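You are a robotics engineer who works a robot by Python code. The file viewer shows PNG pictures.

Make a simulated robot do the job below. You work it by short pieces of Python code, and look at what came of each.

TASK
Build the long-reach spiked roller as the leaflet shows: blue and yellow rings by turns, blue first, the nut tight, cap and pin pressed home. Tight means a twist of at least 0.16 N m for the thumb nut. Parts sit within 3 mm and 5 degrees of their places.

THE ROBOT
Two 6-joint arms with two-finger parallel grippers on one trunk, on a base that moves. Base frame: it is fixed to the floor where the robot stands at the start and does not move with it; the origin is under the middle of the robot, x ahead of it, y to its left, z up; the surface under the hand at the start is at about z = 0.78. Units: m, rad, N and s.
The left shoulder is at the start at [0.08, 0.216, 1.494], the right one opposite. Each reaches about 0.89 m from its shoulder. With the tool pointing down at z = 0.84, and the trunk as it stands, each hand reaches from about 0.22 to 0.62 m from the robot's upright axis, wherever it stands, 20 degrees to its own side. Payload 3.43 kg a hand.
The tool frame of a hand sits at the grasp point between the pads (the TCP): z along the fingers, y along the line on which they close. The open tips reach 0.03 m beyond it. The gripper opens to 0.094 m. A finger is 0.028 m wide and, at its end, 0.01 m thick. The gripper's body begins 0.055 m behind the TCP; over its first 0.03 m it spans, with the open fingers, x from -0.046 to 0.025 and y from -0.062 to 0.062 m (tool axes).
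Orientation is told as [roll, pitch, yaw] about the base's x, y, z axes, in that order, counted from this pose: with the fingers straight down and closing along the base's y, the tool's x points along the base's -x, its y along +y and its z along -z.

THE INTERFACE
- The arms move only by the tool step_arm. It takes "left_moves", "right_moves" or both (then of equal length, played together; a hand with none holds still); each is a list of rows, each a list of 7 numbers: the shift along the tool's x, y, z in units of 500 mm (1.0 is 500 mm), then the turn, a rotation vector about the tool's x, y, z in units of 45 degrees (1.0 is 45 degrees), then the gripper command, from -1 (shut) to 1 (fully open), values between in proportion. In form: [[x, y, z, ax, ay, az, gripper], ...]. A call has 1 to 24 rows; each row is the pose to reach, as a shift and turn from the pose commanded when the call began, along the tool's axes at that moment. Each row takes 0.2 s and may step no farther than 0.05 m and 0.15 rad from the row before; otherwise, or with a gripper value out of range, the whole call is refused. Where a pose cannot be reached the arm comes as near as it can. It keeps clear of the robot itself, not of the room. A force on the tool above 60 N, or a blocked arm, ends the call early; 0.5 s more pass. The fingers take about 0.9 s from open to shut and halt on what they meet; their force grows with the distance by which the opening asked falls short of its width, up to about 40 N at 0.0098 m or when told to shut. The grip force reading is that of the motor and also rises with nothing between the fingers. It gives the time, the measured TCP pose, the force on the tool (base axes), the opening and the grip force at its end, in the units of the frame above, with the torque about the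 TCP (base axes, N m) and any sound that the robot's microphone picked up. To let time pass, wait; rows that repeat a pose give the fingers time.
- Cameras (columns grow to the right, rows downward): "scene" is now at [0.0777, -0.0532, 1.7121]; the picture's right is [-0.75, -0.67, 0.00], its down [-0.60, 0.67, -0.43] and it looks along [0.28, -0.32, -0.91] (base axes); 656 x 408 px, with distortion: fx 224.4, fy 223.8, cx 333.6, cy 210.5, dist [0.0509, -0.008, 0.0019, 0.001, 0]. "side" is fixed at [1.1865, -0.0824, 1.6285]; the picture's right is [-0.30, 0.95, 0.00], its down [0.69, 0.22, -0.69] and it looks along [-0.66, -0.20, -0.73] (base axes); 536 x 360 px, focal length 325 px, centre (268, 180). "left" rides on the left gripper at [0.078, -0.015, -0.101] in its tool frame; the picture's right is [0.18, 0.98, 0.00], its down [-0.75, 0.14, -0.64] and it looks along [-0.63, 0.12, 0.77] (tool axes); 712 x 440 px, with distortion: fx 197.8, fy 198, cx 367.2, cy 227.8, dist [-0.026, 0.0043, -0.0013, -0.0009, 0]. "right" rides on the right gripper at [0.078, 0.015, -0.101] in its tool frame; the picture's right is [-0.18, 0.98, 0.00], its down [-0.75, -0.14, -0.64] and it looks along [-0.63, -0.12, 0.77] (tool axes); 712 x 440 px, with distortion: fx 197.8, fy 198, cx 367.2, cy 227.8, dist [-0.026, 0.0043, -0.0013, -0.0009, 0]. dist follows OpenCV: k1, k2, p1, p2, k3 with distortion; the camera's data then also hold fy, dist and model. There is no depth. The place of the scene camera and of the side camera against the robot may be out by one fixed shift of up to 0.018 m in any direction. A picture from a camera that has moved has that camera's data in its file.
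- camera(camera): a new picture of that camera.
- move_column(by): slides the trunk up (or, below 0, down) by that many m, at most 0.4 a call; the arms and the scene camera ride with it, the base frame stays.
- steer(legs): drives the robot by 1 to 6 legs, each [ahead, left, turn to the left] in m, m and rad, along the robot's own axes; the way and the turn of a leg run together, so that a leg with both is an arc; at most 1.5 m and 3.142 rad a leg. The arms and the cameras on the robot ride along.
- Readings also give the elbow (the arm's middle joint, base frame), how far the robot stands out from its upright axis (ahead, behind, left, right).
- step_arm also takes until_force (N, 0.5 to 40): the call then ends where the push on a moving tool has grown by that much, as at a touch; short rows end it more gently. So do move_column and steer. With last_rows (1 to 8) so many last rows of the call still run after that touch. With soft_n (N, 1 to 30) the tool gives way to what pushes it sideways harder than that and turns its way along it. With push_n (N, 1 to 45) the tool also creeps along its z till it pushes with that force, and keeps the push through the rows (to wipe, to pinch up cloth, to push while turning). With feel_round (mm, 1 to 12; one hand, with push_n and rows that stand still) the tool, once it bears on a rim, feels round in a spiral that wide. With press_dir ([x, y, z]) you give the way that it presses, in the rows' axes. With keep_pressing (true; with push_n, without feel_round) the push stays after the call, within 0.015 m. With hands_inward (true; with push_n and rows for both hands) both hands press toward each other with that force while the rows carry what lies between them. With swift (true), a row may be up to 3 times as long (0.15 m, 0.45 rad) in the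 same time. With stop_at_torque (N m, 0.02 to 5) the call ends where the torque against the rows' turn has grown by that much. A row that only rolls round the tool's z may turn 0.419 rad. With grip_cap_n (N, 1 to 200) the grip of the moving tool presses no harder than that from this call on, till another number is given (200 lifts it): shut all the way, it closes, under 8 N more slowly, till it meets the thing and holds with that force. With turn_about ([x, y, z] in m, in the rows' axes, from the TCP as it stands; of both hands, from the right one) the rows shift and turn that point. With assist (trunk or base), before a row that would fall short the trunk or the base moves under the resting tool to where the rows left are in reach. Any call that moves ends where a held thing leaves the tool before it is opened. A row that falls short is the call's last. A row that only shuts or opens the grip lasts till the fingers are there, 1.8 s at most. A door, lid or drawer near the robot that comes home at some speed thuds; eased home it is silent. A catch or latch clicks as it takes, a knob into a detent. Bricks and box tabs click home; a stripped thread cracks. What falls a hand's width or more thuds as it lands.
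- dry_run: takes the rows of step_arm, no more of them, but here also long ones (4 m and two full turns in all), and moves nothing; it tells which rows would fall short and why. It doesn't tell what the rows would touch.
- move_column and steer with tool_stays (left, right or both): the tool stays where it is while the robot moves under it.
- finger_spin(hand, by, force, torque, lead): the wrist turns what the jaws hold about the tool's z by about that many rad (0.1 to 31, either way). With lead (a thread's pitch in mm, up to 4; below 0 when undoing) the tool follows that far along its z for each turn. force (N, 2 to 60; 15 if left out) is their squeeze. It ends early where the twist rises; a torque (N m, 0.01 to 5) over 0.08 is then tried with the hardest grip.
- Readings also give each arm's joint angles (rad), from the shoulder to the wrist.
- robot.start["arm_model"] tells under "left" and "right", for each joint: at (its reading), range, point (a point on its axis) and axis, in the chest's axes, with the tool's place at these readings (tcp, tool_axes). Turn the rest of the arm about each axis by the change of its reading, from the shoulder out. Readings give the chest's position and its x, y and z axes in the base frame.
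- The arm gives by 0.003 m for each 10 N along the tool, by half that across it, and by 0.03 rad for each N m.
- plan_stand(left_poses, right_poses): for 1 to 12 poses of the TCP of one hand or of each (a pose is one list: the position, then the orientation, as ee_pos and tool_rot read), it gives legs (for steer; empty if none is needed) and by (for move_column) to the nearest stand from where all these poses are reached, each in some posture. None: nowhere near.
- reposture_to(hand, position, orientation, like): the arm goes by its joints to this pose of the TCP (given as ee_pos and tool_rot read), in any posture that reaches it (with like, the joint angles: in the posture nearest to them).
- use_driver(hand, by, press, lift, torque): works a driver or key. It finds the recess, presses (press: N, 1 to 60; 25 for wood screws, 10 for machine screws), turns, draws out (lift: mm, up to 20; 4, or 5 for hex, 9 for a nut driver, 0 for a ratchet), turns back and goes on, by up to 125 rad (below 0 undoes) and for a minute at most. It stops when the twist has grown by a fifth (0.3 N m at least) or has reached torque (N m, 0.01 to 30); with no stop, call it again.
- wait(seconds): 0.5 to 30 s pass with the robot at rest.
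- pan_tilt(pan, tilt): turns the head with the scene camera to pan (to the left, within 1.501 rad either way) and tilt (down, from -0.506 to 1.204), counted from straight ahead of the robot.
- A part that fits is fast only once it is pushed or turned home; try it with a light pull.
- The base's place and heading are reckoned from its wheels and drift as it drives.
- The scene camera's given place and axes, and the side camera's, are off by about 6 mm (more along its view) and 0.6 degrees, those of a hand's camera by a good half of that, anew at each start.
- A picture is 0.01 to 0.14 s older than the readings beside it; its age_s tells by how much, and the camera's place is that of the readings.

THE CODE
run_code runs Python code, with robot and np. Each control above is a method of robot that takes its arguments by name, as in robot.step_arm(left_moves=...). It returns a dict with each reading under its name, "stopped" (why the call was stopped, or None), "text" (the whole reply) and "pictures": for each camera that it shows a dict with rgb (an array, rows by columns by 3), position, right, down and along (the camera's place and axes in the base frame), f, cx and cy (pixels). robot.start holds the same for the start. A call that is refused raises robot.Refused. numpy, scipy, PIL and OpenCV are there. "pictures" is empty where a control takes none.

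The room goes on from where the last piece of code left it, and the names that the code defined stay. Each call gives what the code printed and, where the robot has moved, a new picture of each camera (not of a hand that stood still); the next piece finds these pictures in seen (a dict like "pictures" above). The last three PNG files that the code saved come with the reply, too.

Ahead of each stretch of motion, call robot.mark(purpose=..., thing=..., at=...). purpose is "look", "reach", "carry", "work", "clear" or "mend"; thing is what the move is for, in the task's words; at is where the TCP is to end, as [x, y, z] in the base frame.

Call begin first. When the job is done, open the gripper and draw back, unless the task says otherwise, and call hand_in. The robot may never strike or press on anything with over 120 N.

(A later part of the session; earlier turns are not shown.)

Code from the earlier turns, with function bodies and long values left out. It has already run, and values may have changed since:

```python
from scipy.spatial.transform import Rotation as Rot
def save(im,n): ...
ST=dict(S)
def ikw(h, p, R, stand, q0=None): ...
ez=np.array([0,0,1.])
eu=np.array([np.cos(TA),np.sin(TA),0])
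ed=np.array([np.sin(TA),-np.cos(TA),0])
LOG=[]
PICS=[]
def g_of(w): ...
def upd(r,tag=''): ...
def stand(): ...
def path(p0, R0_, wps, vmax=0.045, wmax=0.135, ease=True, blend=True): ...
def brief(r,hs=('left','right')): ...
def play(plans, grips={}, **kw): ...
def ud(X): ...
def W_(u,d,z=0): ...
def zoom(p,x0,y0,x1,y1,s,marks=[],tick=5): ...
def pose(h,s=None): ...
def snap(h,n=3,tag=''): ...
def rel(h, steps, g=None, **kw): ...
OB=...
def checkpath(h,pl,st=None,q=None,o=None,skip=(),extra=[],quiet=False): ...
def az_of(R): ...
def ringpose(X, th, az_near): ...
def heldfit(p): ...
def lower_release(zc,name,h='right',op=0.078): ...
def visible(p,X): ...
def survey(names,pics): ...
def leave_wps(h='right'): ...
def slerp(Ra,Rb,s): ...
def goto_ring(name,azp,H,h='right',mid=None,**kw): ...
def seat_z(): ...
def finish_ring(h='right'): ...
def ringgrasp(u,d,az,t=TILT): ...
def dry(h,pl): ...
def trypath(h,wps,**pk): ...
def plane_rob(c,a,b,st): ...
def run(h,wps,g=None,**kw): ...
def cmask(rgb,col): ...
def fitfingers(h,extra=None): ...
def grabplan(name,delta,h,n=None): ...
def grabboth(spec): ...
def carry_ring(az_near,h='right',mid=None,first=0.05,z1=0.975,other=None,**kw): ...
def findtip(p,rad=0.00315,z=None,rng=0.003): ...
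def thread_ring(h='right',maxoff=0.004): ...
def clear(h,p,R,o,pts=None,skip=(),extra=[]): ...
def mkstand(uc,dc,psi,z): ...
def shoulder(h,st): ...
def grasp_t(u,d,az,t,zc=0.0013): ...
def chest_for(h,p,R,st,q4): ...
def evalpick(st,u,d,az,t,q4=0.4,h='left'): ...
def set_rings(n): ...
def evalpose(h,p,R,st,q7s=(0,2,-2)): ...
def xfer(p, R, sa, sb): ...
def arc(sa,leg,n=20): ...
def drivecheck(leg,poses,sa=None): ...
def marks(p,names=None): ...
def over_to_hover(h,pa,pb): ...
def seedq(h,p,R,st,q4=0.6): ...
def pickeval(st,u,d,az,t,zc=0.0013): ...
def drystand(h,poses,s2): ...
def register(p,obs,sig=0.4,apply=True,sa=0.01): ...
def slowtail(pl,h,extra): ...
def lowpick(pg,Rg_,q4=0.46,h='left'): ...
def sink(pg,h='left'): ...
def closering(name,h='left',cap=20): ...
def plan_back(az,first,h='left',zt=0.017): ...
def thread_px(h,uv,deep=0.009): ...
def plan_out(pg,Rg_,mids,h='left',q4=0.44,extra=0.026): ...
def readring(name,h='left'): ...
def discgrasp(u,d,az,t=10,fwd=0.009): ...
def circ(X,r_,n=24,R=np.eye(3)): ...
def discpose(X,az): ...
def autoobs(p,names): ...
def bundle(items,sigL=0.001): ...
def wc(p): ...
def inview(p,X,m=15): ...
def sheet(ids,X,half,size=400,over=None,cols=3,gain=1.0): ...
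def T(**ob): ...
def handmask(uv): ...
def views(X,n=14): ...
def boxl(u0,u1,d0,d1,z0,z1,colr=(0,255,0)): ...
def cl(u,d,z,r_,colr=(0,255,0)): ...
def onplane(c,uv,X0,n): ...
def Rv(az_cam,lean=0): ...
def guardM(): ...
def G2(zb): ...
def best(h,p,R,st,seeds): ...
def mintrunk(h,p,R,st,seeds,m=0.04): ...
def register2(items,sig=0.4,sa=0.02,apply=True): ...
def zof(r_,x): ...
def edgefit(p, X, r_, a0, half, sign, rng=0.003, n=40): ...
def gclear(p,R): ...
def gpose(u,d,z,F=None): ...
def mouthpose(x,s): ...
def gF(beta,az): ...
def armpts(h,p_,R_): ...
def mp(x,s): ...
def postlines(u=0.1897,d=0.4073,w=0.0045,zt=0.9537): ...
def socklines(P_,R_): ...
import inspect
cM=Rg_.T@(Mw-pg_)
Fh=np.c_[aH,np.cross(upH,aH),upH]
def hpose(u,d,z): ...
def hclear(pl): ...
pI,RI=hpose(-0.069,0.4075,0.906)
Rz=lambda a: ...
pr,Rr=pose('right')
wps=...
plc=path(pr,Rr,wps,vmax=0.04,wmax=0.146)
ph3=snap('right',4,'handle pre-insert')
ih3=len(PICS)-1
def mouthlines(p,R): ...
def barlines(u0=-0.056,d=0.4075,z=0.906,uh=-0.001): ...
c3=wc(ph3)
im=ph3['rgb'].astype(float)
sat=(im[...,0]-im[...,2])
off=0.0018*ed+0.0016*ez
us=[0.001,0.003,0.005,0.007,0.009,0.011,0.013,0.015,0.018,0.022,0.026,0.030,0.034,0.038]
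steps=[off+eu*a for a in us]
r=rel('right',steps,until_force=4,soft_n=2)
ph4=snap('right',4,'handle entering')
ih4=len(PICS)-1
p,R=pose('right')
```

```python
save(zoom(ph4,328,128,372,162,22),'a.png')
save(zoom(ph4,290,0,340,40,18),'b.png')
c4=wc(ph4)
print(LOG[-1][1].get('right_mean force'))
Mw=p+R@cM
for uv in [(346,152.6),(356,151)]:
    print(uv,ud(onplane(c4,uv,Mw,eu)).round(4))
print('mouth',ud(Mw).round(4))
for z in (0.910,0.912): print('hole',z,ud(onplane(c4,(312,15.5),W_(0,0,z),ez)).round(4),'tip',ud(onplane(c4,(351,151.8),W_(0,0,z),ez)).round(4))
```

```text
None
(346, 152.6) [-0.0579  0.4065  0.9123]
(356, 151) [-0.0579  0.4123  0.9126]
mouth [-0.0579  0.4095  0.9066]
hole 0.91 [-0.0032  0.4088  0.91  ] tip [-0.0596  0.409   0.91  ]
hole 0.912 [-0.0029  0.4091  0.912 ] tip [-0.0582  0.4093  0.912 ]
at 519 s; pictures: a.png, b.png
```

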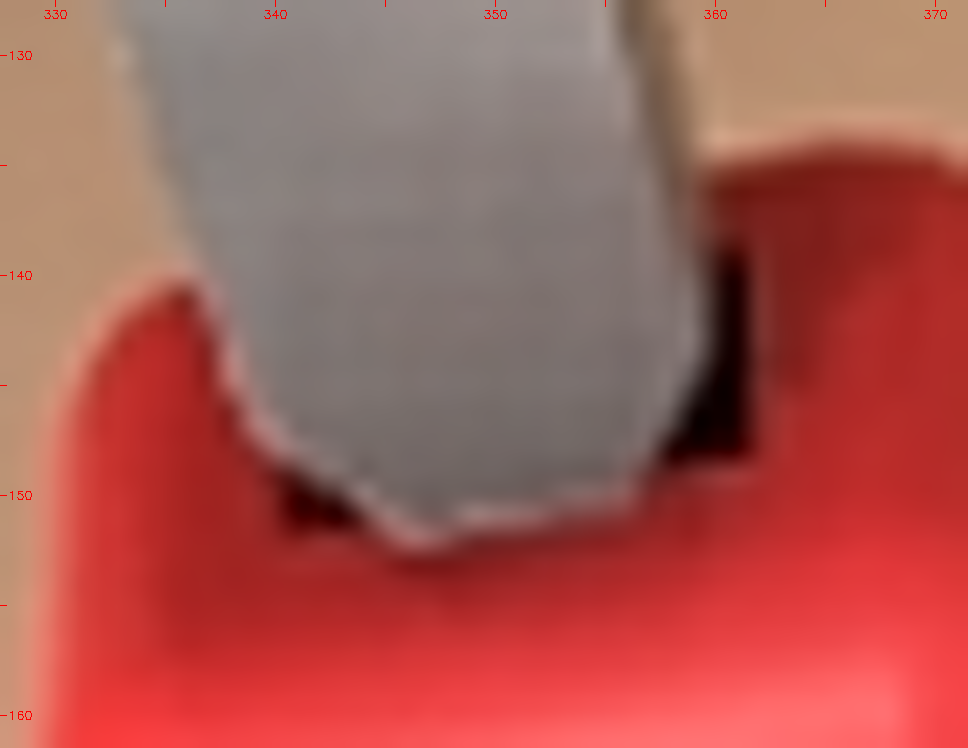

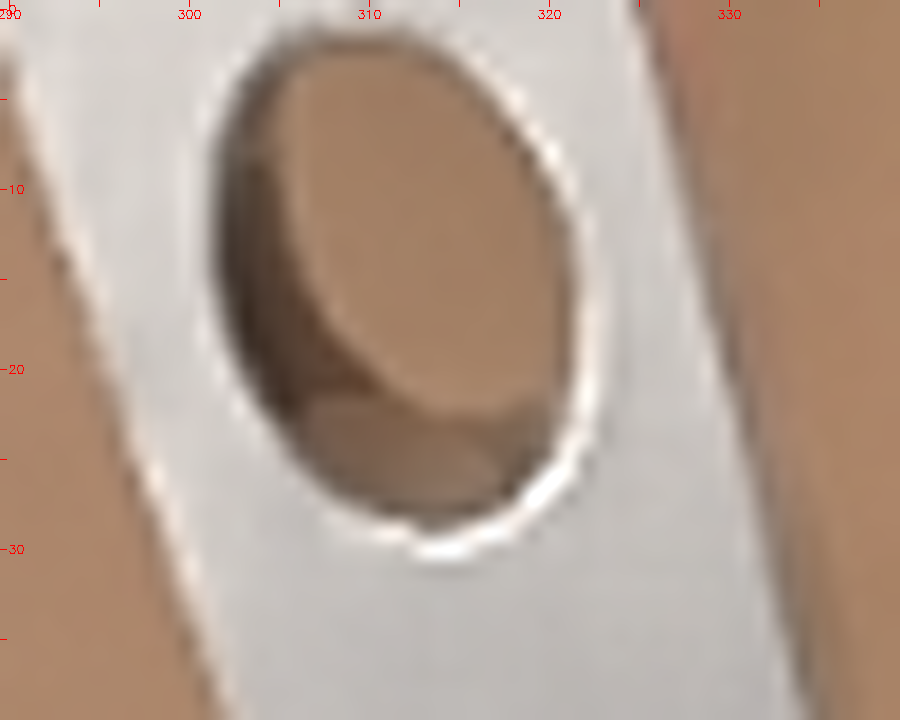

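```python
off=0.0019*ez
us=[-0.0005,0.0005,0.002,0.004,0.007,0.012,0.017,0.022,0.027,0.032,0.037,0.042,0.047,0.052,0.057,0.062,0.067,0.071,0.074,0.0765,0.0785,0.080,0.0815,0.083]
steps=[off+eu*a for a in us]
robot.mark(purpose='work',thing='red handle',at=list(map(float,hpose(0.0215,0.409,0.9084)[0])))
r=rel('right',steps,until_force=5,soft_n=2)
brief(r,['right'])
ph5=snap('right',4,'handle sliding'); ih5=len(PICS)-1
p,R=pose('right'); print('mouth',ud(p+R@cM),Rot.from_matrix(RI@R.T).as_rotvec())
save(sheet([ih5],p+R@cM,0.03,900,mouthlines(p,R),1),'a.png')
```

```text
t 524.3 stopped stopped in row 24 (right hand): the force on the tool changed by as much as was asked; the commanded pose now lies on the row's line, as far along as the tool got chest z 1.5037 {}
  right ud [-0.0164  0.4101  0.9324] rot [0.002, -0.321, -2.662] F [-0.2, -0.7, 0.7] T [-0.01, 0.0, -0.02] open 0.0291 grip 40.0 q [-0.571, -0.007, 0.0, 1.651, -0.159, -1.925, 2.628]
  >> ["right joints allow a turn about the tool's z of: [0.349, -5.585]", "stopped in row 24 (right hand): the force on the tool changed by as much as was asked; the commanded pose now lies on the row's line, as far along as the tool got"]
mouth [0.0227 0.4095 0.9085] [ 0.0038 -0.0021 -0.0047]
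at 524 s; pictures: scene, right, side, a.png
```

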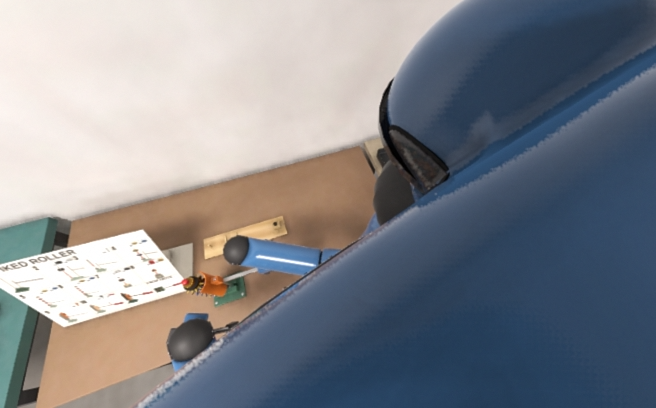

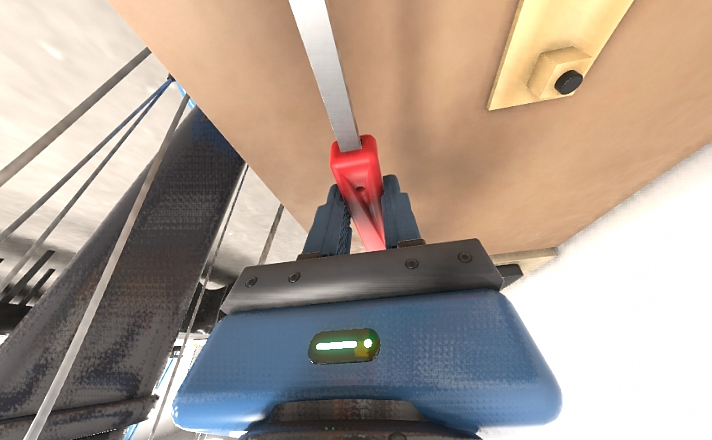

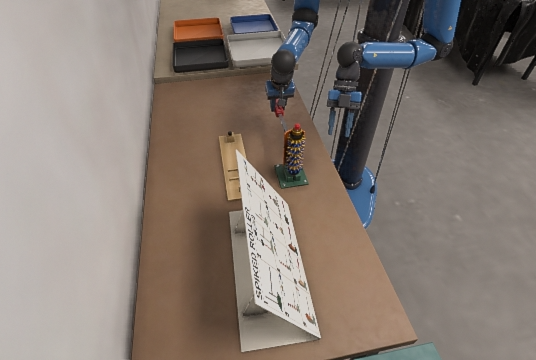

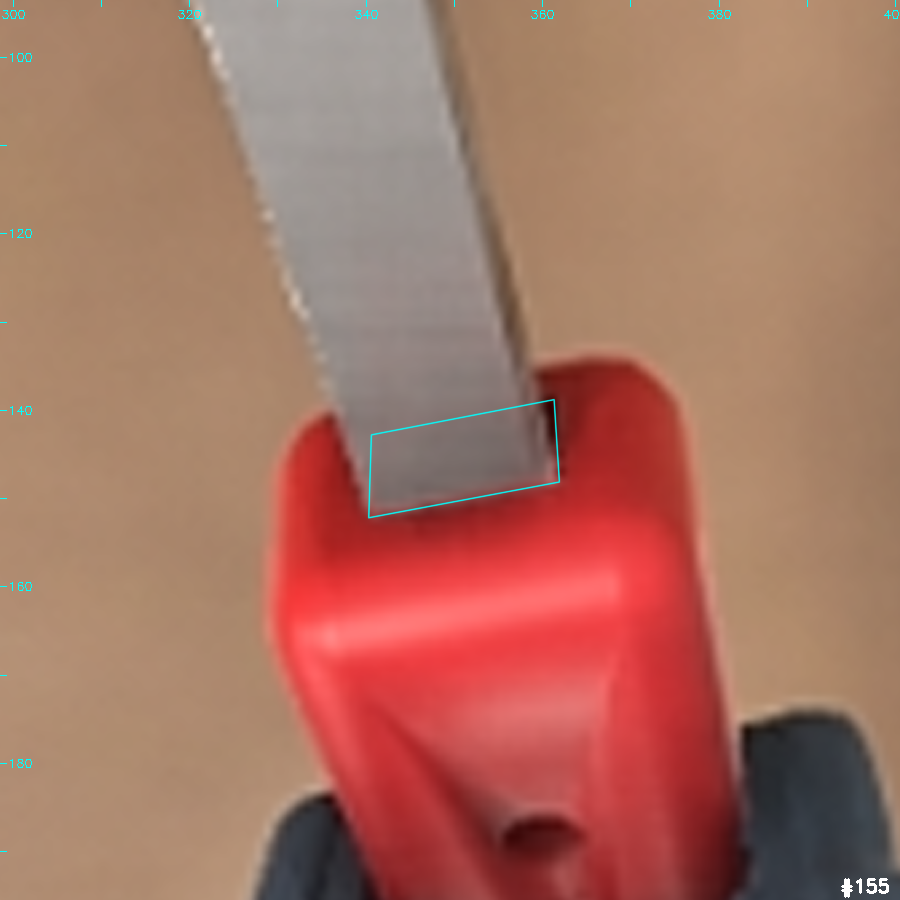

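```python
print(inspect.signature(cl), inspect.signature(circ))
def pinlines(u,d,zt=0.8251,h=0.011,rad=0.0075):
    t=np.linspace(0,2*np.pi,30)
    return [([W_(u+rad*np.cos(a),d+rad*np.sin(a),z) for a in t],(0,255,0)) for z in (zt,zt-h)]
save(sheet([145,151,152,155],W_(-0.0131,0.599,0.817),0.024,500,pinlines(-0.0131,0.599),2,gain=1.3),'a.png')
for z in (0.8465,0.87):
  for az,lean in ((0,0),(-30,0),(-30,8),(0,-8)):
    q,e,pts=ikw('right',W_(-0.0131,0.599,z),Rv(az,lean),stand(),np.array(ST['right_joint angles'])); print(z,az,lean,q.round(2),round(e,4))
```

```text
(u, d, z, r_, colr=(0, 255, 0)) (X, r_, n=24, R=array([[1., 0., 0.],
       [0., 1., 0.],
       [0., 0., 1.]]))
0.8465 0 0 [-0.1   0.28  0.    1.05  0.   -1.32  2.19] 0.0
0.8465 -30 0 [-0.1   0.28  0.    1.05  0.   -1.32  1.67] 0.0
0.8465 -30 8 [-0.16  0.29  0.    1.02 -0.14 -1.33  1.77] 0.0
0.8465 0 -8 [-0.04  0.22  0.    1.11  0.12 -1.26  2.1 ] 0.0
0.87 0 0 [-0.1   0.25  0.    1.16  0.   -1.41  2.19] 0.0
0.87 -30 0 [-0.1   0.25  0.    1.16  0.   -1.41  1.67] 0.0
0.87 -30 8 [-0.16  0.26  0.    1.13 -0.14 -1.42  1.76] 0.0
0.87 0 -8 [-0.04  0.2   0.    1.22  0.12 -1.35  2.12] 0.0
at 524 s; pictures: a.png
```

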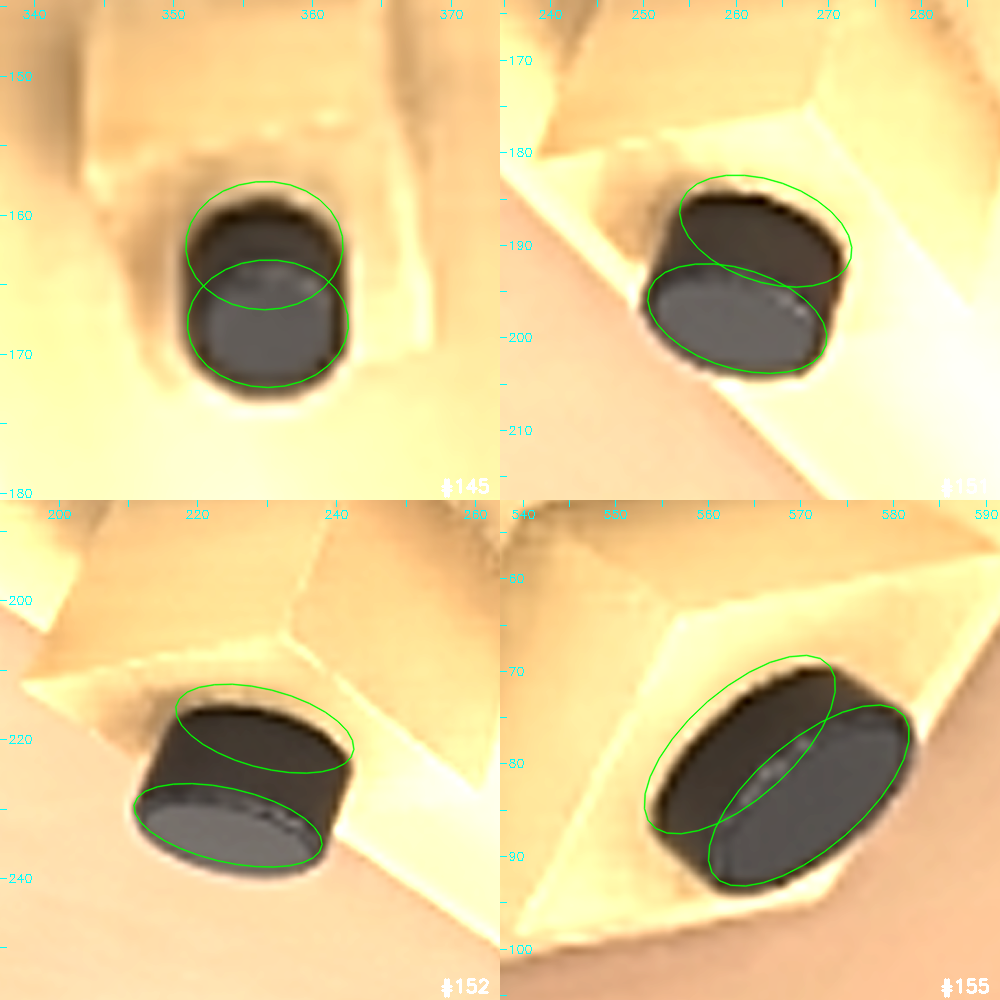

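```python
OB['handle']=(np.array([[u,0.409+b,0.9085] for u in np.arange(-0.095,0.0121,0.01) for b in (-0.003,0.003)]),0.0135)
pr,Rr=pose('right'); RP=Rv(0,0)
PIN=np.array([-0.0131,0.599]); pPin=W_(*PIN,0.848)
wps=[(pr+ez*0.04,slerp(Rr,RP,0.1)),(W_(-0.015,0.48,0.98),slerp(Rr,RP,0.5)),(W_(-0.013,0.585,0.925),RP),(W_(*PIN,0.882),RP)]
plp=path(pr,Rr,wps,vmax=0.04); checkpath('right',plp,o=0.046); print(dry('right',plp))
robot.mark(purpose='clear',thing='red handle',at=list(map(float,pr+ez*0.04)))
r=play({'right':[(pr,Rr)]},{'right':g_of(0.048)})
robot.mark(purpose='reach',thing='pin',at=list(map(float,pPin)))
gs=[g_of(0.048)]*4+[g_of(0.036)]*(len(plp)-4)
r=play({'right':plp},{'right':gs})
brief(r,['right'])
pp1=snap('right',4,'pin pre'); ip1=len(PICS)-1
save(sheet([ip1],W_(*PIN,0.825),0.04,900,pinlines(*PIN,0.826,0.010,0.0077),1),'a.png')
```

```text
right rows 9 err 0.0000 dq 0.14 margin [1.3  1.13 0.75 2.71 0.   0.39] end q [-0.1   0.24  0.    1.21  0.   -1.45  2.19] 
   near: {'bar': (0.019, 'tip'), 'pin': (0.031, 'tip'), 'handle': (0.009, 'tip')}
every row is in reach
t 527.3 stopped None chest z 1.5037 {}
  right ud [-0.0159  0.5988  0.881 ] rot [-0.001, -0.003, -2.664] F [0.5, 0.0, 0.5] T [-0.02, -0.03, 0.0] open 0.0357 grip 0.0 q [-0.096, 0.239, 0.0, 1.213, 0.0, -1.454, 2.19]
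  >> ["right joints allow a turn about the tool's z of: [0.698, -5.061]"]
at 527 s; pictures: scene, right, side, a.png
```

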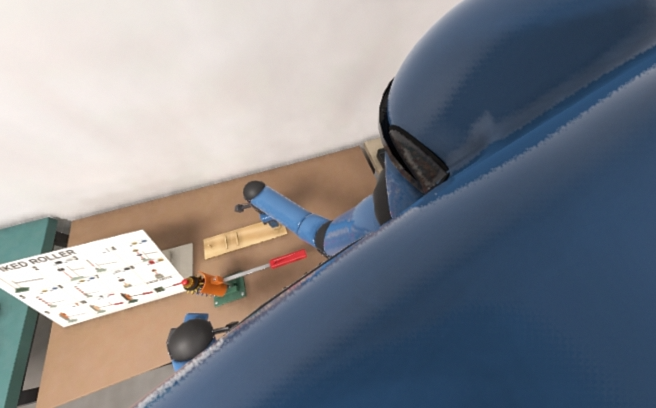

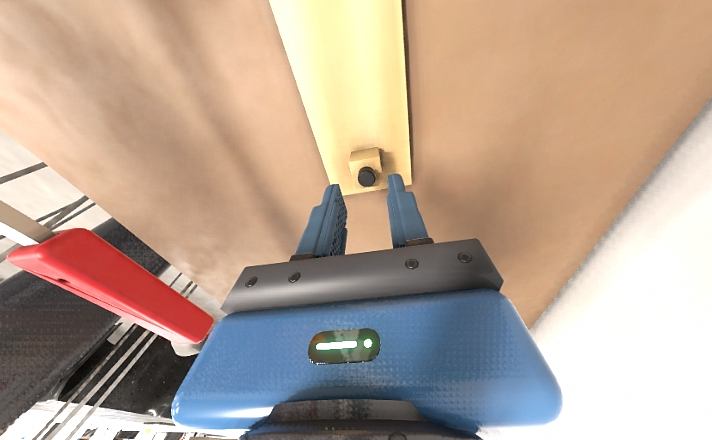

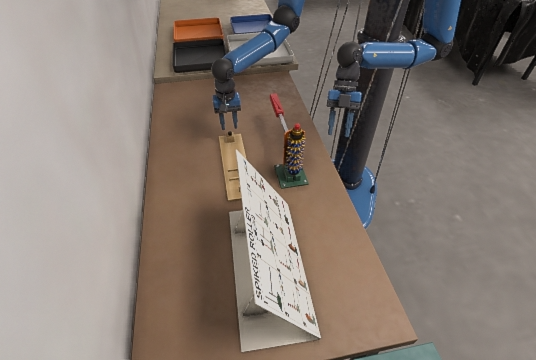

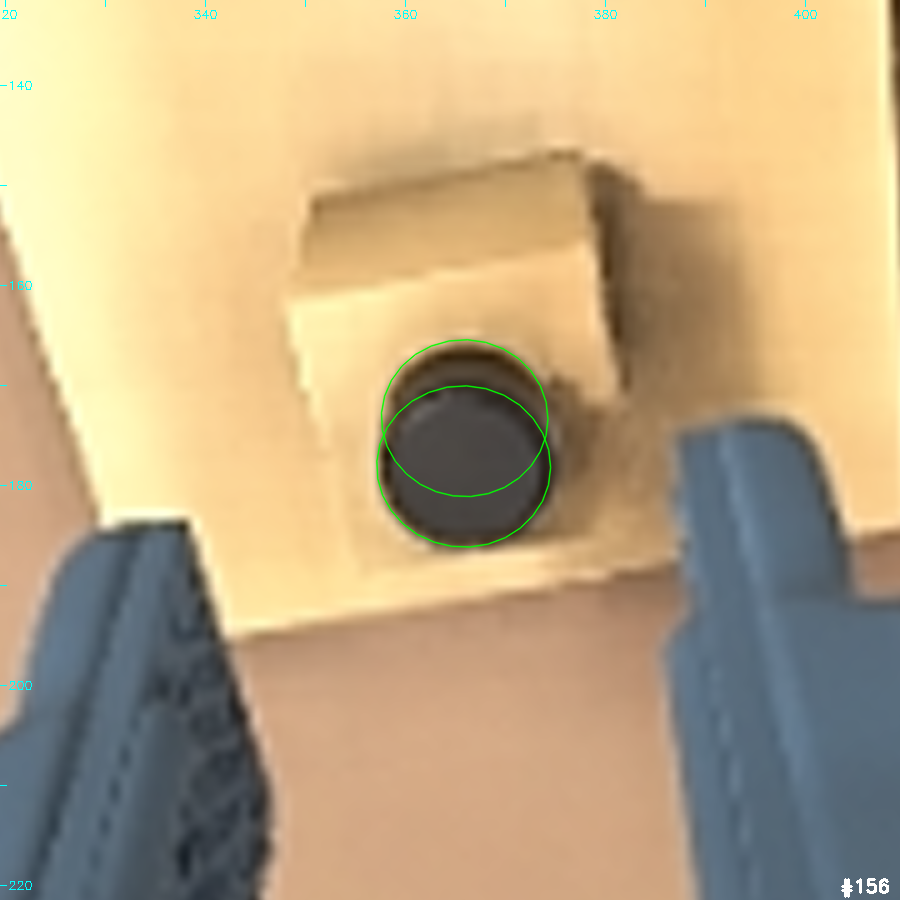

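```python
pr,Rr=pose('right'); print(ud(pr))
pPin=W_(-0.0133,0.599,0.8478)
plr=path(pr,Rr,[(pPin,RP)],vmax=0.016)
gs=[g_of(0.036)]*(len(plr)-1)+[g_of(0.030)]+[-1]
plr=plr+[plr[-1]]
r=play({'right':plr},{'right':gs})
brief(r,['right'])
pp2=snap('right',4,'pin gripped'); ip2=len(PICS)-1
save(sheet([ip2],W_(*PIN,0.825),0.03,900,pinlines(*PIN,0.826,0.010,0.0077),1),'a.png')
save(sheet([155,ip1],W_(-0.002,0.409,0.921),0.035,600,[([W_(-0.002+0.003*np.cos(a),0.4092+0.003*np.sin(a),0.921) for a in np.linspace(0,6.3,20)],(0,255,0))],2),'b.png')
```

```text
[-0.015   0.5987  0.8808]
t 528.7 stopped None chest z 1.5038 {}
  right ud [-0.0135  0.5988  0.8509] rot [0.008, 0.003, -2.666] F [1.2, -0.3, 1.2] T [0.05, 0.02, 0.02] open 0.0142 grip 40.0 q [-0.099, 0.269, 0.0, 1.066, -0.002, -1.33, 2.194]
  >> ["right joints allow a turn about the tool's z of: [0.698, -5.061]"]
at 529 s; pictures: scene, right, side, a.png, b.png
```

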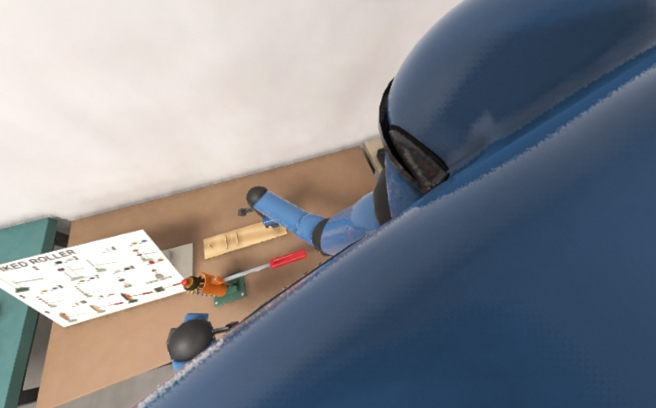

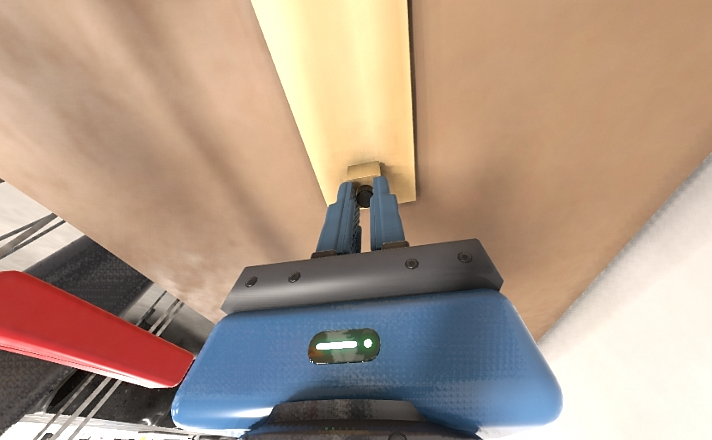

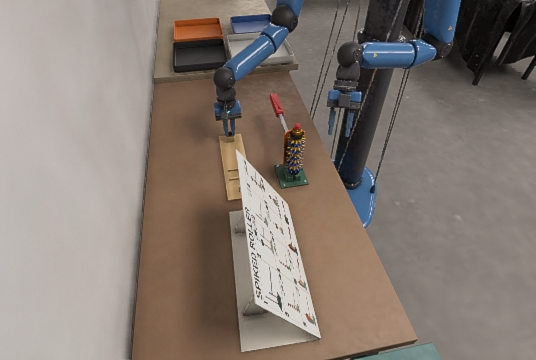

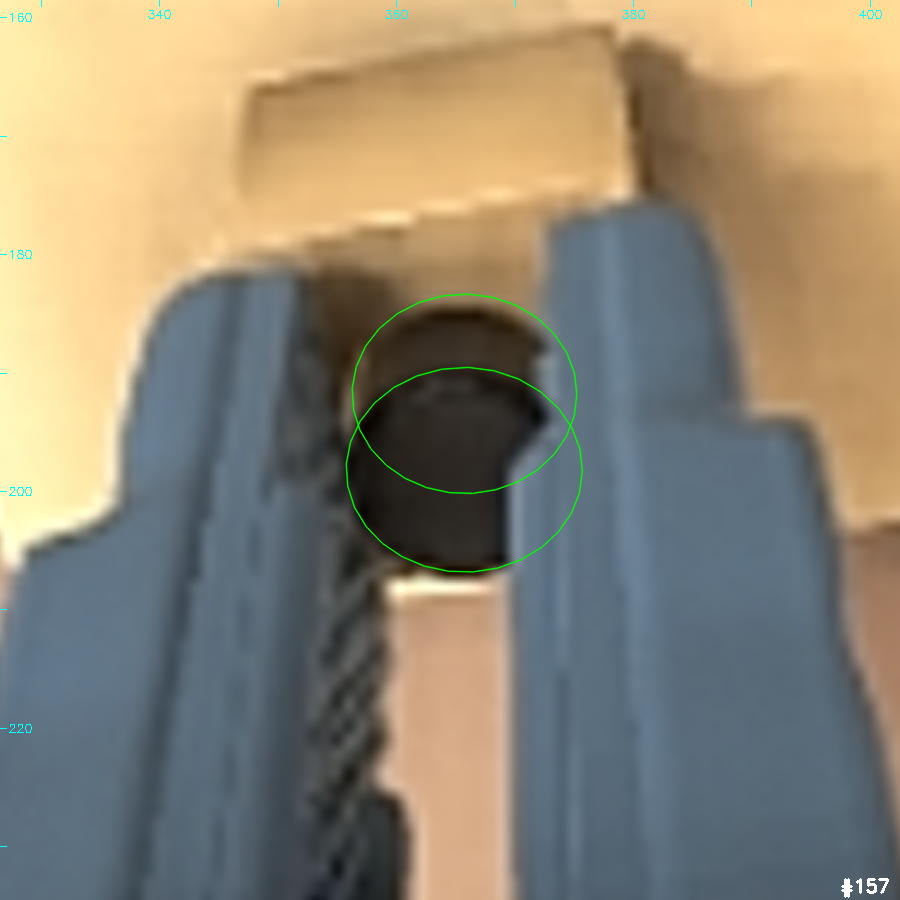

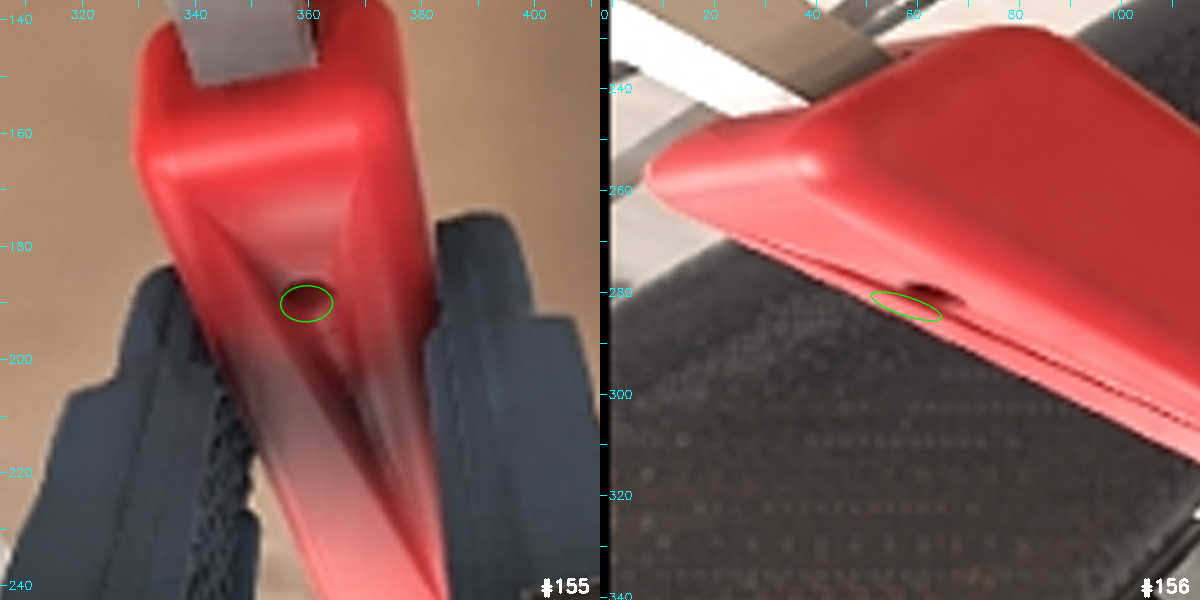

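```python
print('hole',T(p155=(360.3,189.3),p156=(63,281)))
pr,Rr=pose('right'); print(ud(pr))
pinHeadTool=Rr.T@(W_(-0.0133,0.5988,0.826)-pr); print(pinHeadTool)
OB.pop('pin',None)
HOLE=np.array([-0.0025,0.4090])
pA=W_(*HOLE,0.995)
wps=[(pr+ez*0.035,RP),(W_(-0.012,0.58,0.94),RP),(W_(-0.006,0.49,1.005),RP),(W_(-0.003,0.42,1.005),RP),(pA,RP)]
pl1=[(pr+ez*0.012,Rr),(pr+ez*0.035,Rr)]
pl2=path(pr+ez*0.035,Rr,wps[1:],vmax=0.04)
plq=pl1+pl2; checkpath('right',plq); print(dry('right',plq)); print([ud(p).round(3) for p,R in plq])
robot.mark(purpose='carry',thing='pin',at=list(map(float,W_(*HOLE,0.956))))
r=play({'right':plq})
brief(r,['right'])
pp3=snap('right',5,'pin over hole'); ip3=len(PICS)-1
save(sheet([ip3],W_(*HOLE,0.935),0.035,1000,None,1,gain=1.2),'a.png')
```

```text
hole (array([-0.0028,  0.4095,  0.9194]), np.float64(0.2))
[-0.0133  0.5986  0.8502]
[-0.0001 -0.      0.0242]
right rows 10 err 0.0000 dq 0.16 margin [1.38 1.04 0.56 2.86 0.1  0.41] end q [-0.49 -0.11  0.    1.99  0.   -1.88  2.59] 
   near: {'handle': (0.043, 'tip')}
every row is in reach
[array([-0.013,  0.599,  0.862]), array([-0.013,  0.599,  0.885]), array([-0.013,  0.594,  0.906]), array([-0.012,  0.579,  0.941]), array([-0.01 ,  0.555,  0.971]), array([-0.008,  0.524,  0.994]), array([-0.006,  0.488,  1.005]), array([-0.004,  0.449,  1.005]), array([-0.003,  0.418,  1.005]), array([-0.003,  0.409,  0.995])]
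t 531.2 stopped None chest z 1.5037 {}
  right ud [0.0005 0.4099 0.9945] rot [-0.001, -0.002, -2.667] F [-1.1, 0.2, 0.2] T [0.02, 0.0, -0.02] open 0.0142 grip 40.2 q [-0.497, -0.106, 0.0, 1.984, 0.0, -1.881, 2.594]
  >> ["right joints allow a turn about the tool's z of: [0.349, -5.585]"]
at 531 s; pictures: scene, right, side, a.png
```

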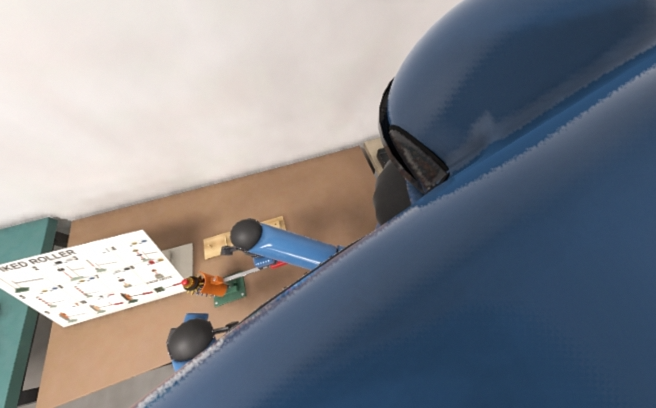

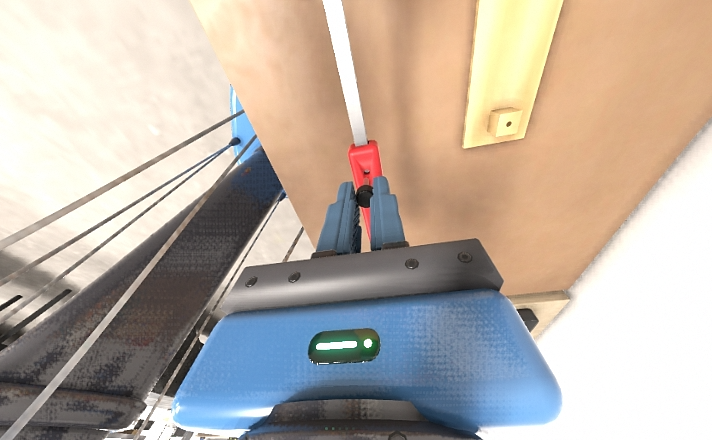

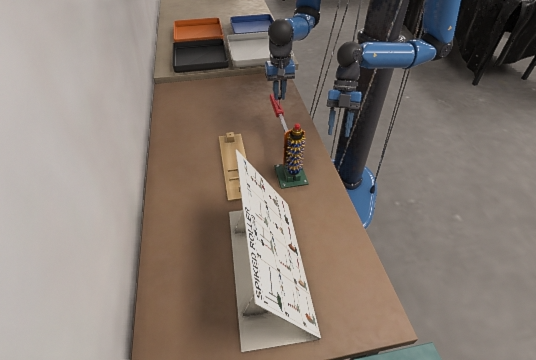

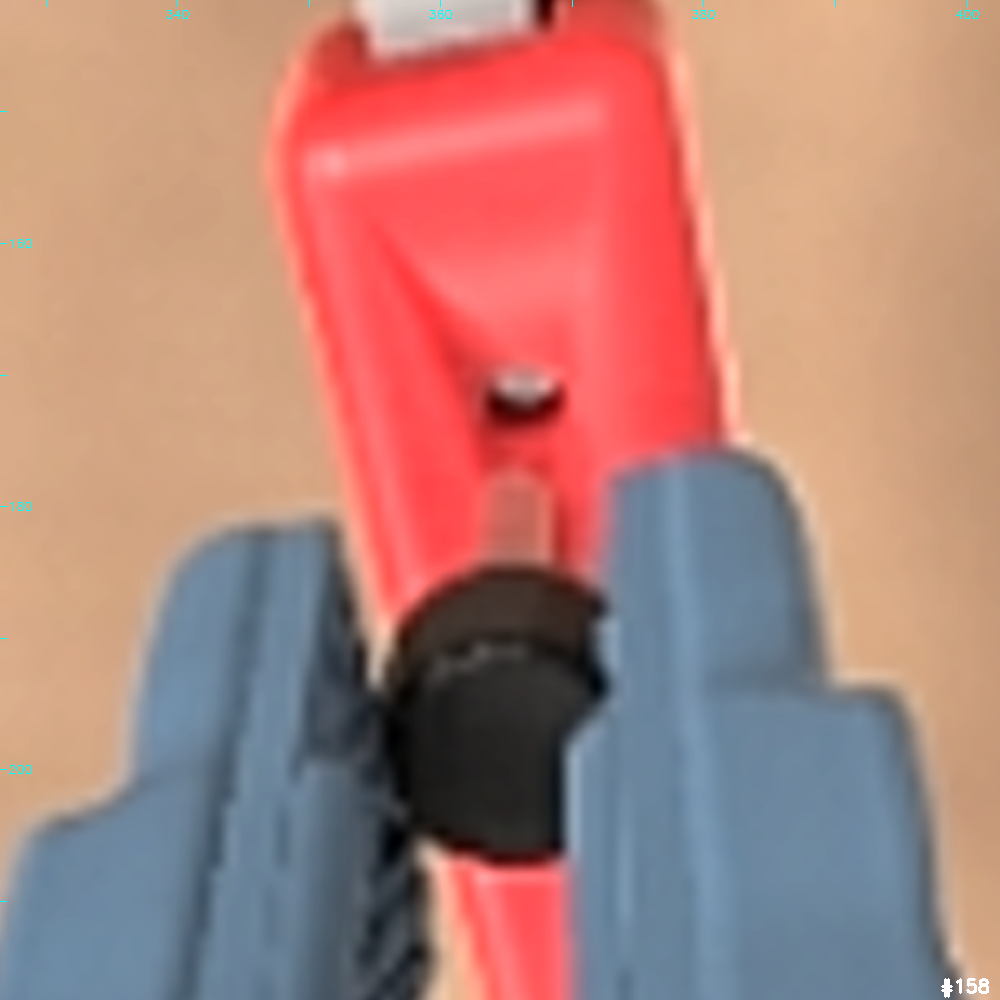

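```python
c5=wc(pp3); p,R=pose('right'); print('tcp',ud(p),'cam',ud(c5['position']))
for z in (0.919,0.921): print('hole',ud(onplane(c5,(366.2,172.0),W_(0,0,z),ez)).round(4))
print(T(p155=(360.3,189.3),p156=(63,281),p158=(366.2,172.0)))
for row in (179,179.7):
    X=onplane(c5,(365.8,row),p,R[:,0]); print('tip in tool',(R.T@(X-p)).round(4),ud(X).round(4))
ov=[([p+R@[rad*np.cos(a),rad*np.sin(a),z] for a in np.linspace(0,6.3,25)],(0,255,0)) for rad,z in ((0.0075,0.0245),(0.0075,0.0335),(0.0022,0.058))]
ov+=[([W_(-0.0025+0.0027*np.cos(a),0.4095+0.0027*np.sin(a),0.920) for a in np.linspace(0,6.3,20)],(0,255,255))]
save(sheet([ip3],p+R@[0,0,0.045],0.02,1000,ov,1,gain=1.0),'a.png')
save(zoom(pp3,355,163,378,188,36),'b.png')
```

```text
tcp [-0.0003  0.4096  0.9951] cam [0.0786 0.4259 1.1027]
hole [-0.0018  0.4094  0.919 ]
hole [-0.0009  0.4095  0.921 ]
(array([-0.0023,  0.4095,  0.9194]), np.float64(0.8))
tip in tool [ 0.    -0.     0.058] [-0.0004  0.4094  0.9371]
tip in tool [-0.     -0.      0.0566] [-0.0004  0.4094  0.9386]
at 531 s; pictures: a.png, b.png
```

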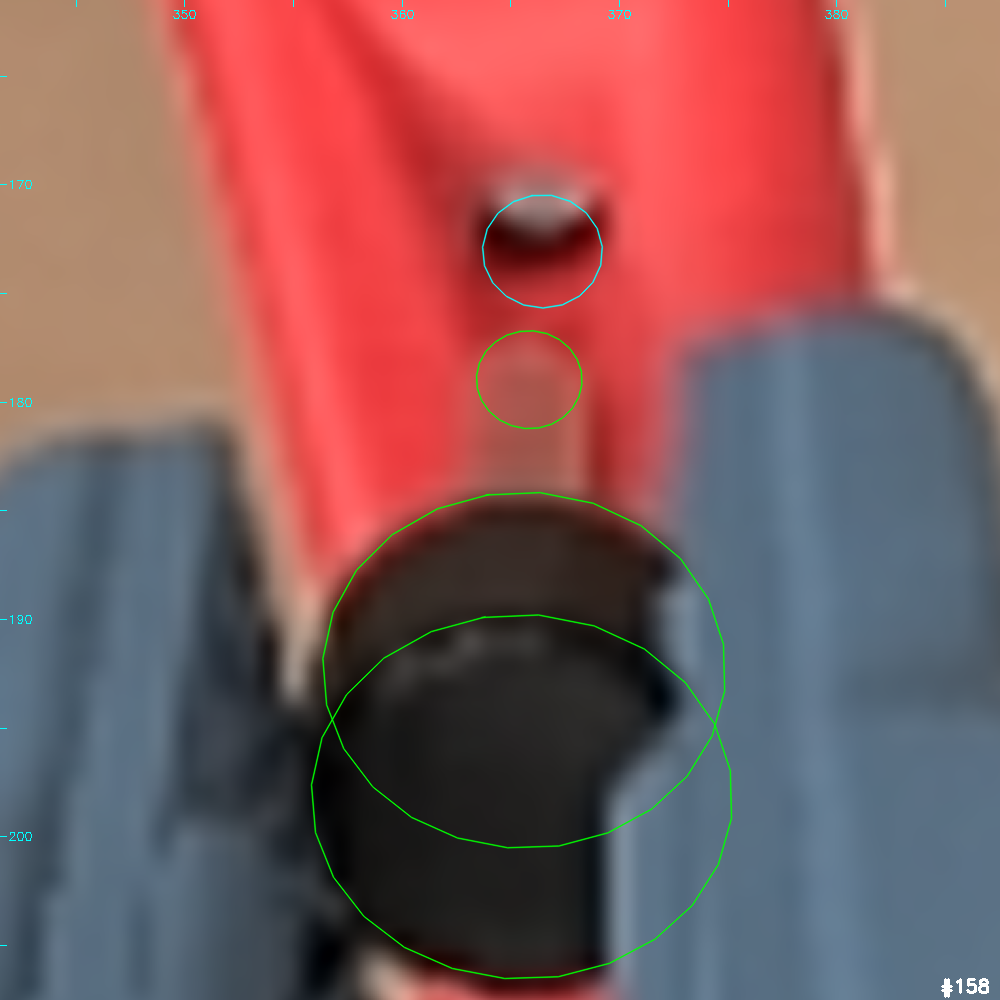

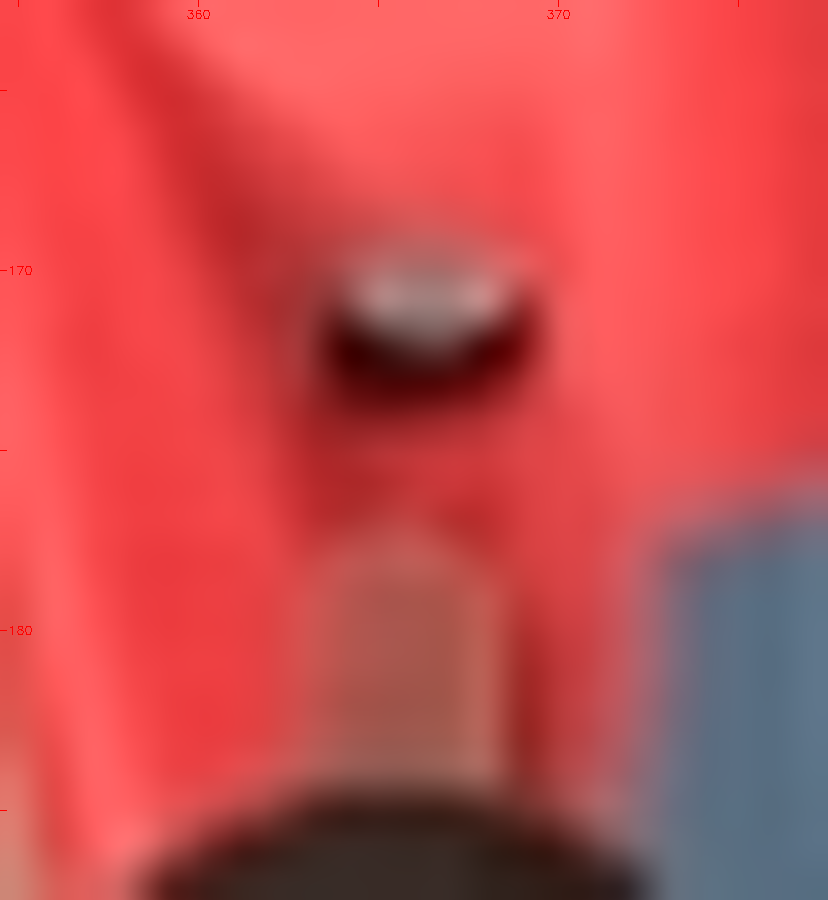

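```python
off=-0.0012*eu
zs=[0.004,0.009,0.013,0.0155,0.017,0.0185,0.020,0.022,0.025,0.028,0.031,0.034,0.037,0.039,0.041,0.043]
steps=[off-ez*a for a in zs]
r=rel('right',steps,until_force=4,soft_n=1.5)
brief(r,['right'])
pp4=snap('right',4,'pin entering'); ip4=len(PICS)-1
p,R=pose('right'); print('tip',ud(p+R@[0,0,0.0575]))
save(sheet([ip4],p+R@[0,0,0.04],0.03,900,None,1),'a.png')
```

```text
t 533.9 stopped stopped in row 12 (right hand): the force on the tool changed by as much as was asked; the commanded pose now lies on the row's line, as far along as the tool got chest z 1.5036 {}
  right ud [-0.002   0.4087  0.9674] rot [-0.003, -0.002, -2.667] F [-0.1, 0.9, -2.6] T [-0.01, 0.02, 0.01] open 0.0142 grip 40.1 q [-0.494, -0.12, 0.0, 1.913, 0.002, -1.796, 2.59]
  >> ["right joints allow a turn about the tool's z of: [0.349, -5.585]", "stopped in row 12 (right hand): the force on the tool changed by as much as was asked; the commanded pose now lies on the row's line, as far along as the tool got"]
tip [-0.0021  0.4088  0.9103]
at 534 s; pictures: scene, right, side, a.png
```

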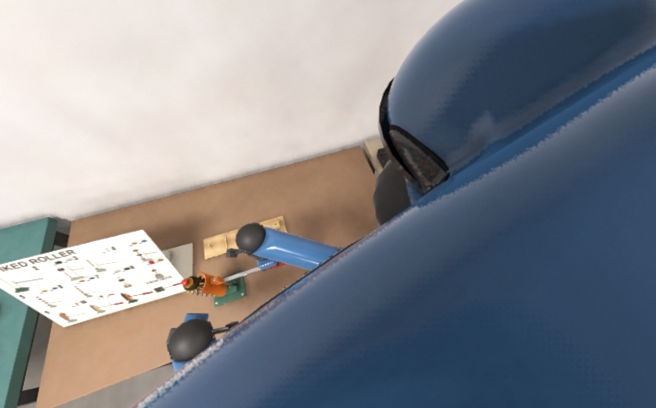

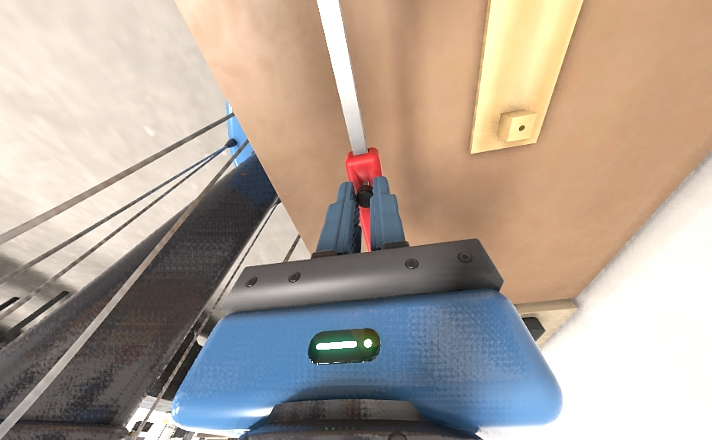

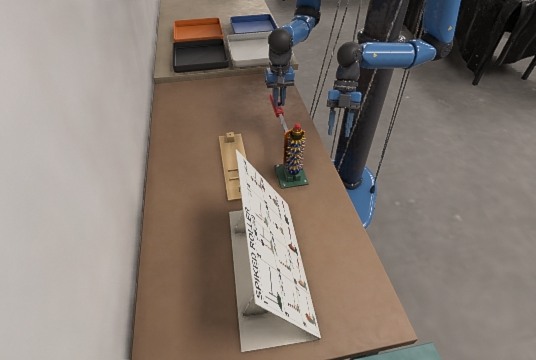

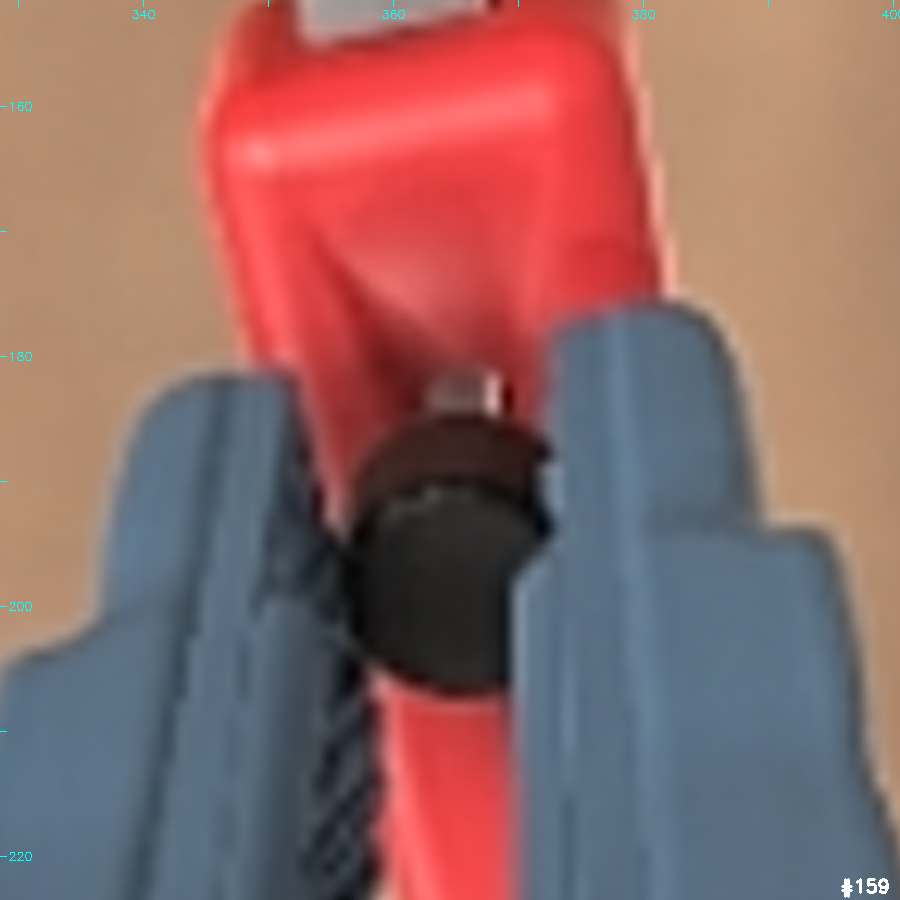

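```python
robot.mark(purpose='work',thing='pin',at=list(map(float,W_(-0.002,0.409,0.9535))))
r=upd(robot.step_arm(right_moves=[[0,0,0,0,0,0,-1]]*10,push_n=22),'pin press')
brief(r,['right']); print(r.get('right_mean force'))
pp5=snap('right',4,'pin pressed'); ip5=len(PICS)-1
p,R=pose('right'); print('tcp',ud(p),'tip',ud(p+R@[0,0,0.0575]))
save(sheet([ip5],p+R@[0,0,0.04],0.03,900,None,1,gain=1.3),'a.png')
```

```text
t 536.2 stopped None chest z 1.5036 {'heard': 'snap'}
  right ud [-0.0019  0.4099  0.9535] rot [0.003, 0.0, -2.665] F [-5.1, -0.7, 21.7] T [-0.02, 0.12, 0.02] open 0.0142 grip 39.5 q [-0.496, -0.122, 0.0, 1.868, -0.002, -1.745, 2.59]
  >> ["right joints allow a turn about the tool's z of: [0.349, -5.585]", 'heard: snap']
[-2.9, -0.62, 12.89]
tcp [-0.0021  0.4089  0.9536] tip [-0.0021  0.409   0.8961]
at 536 s; pictures: scene, right, side, a.png
```

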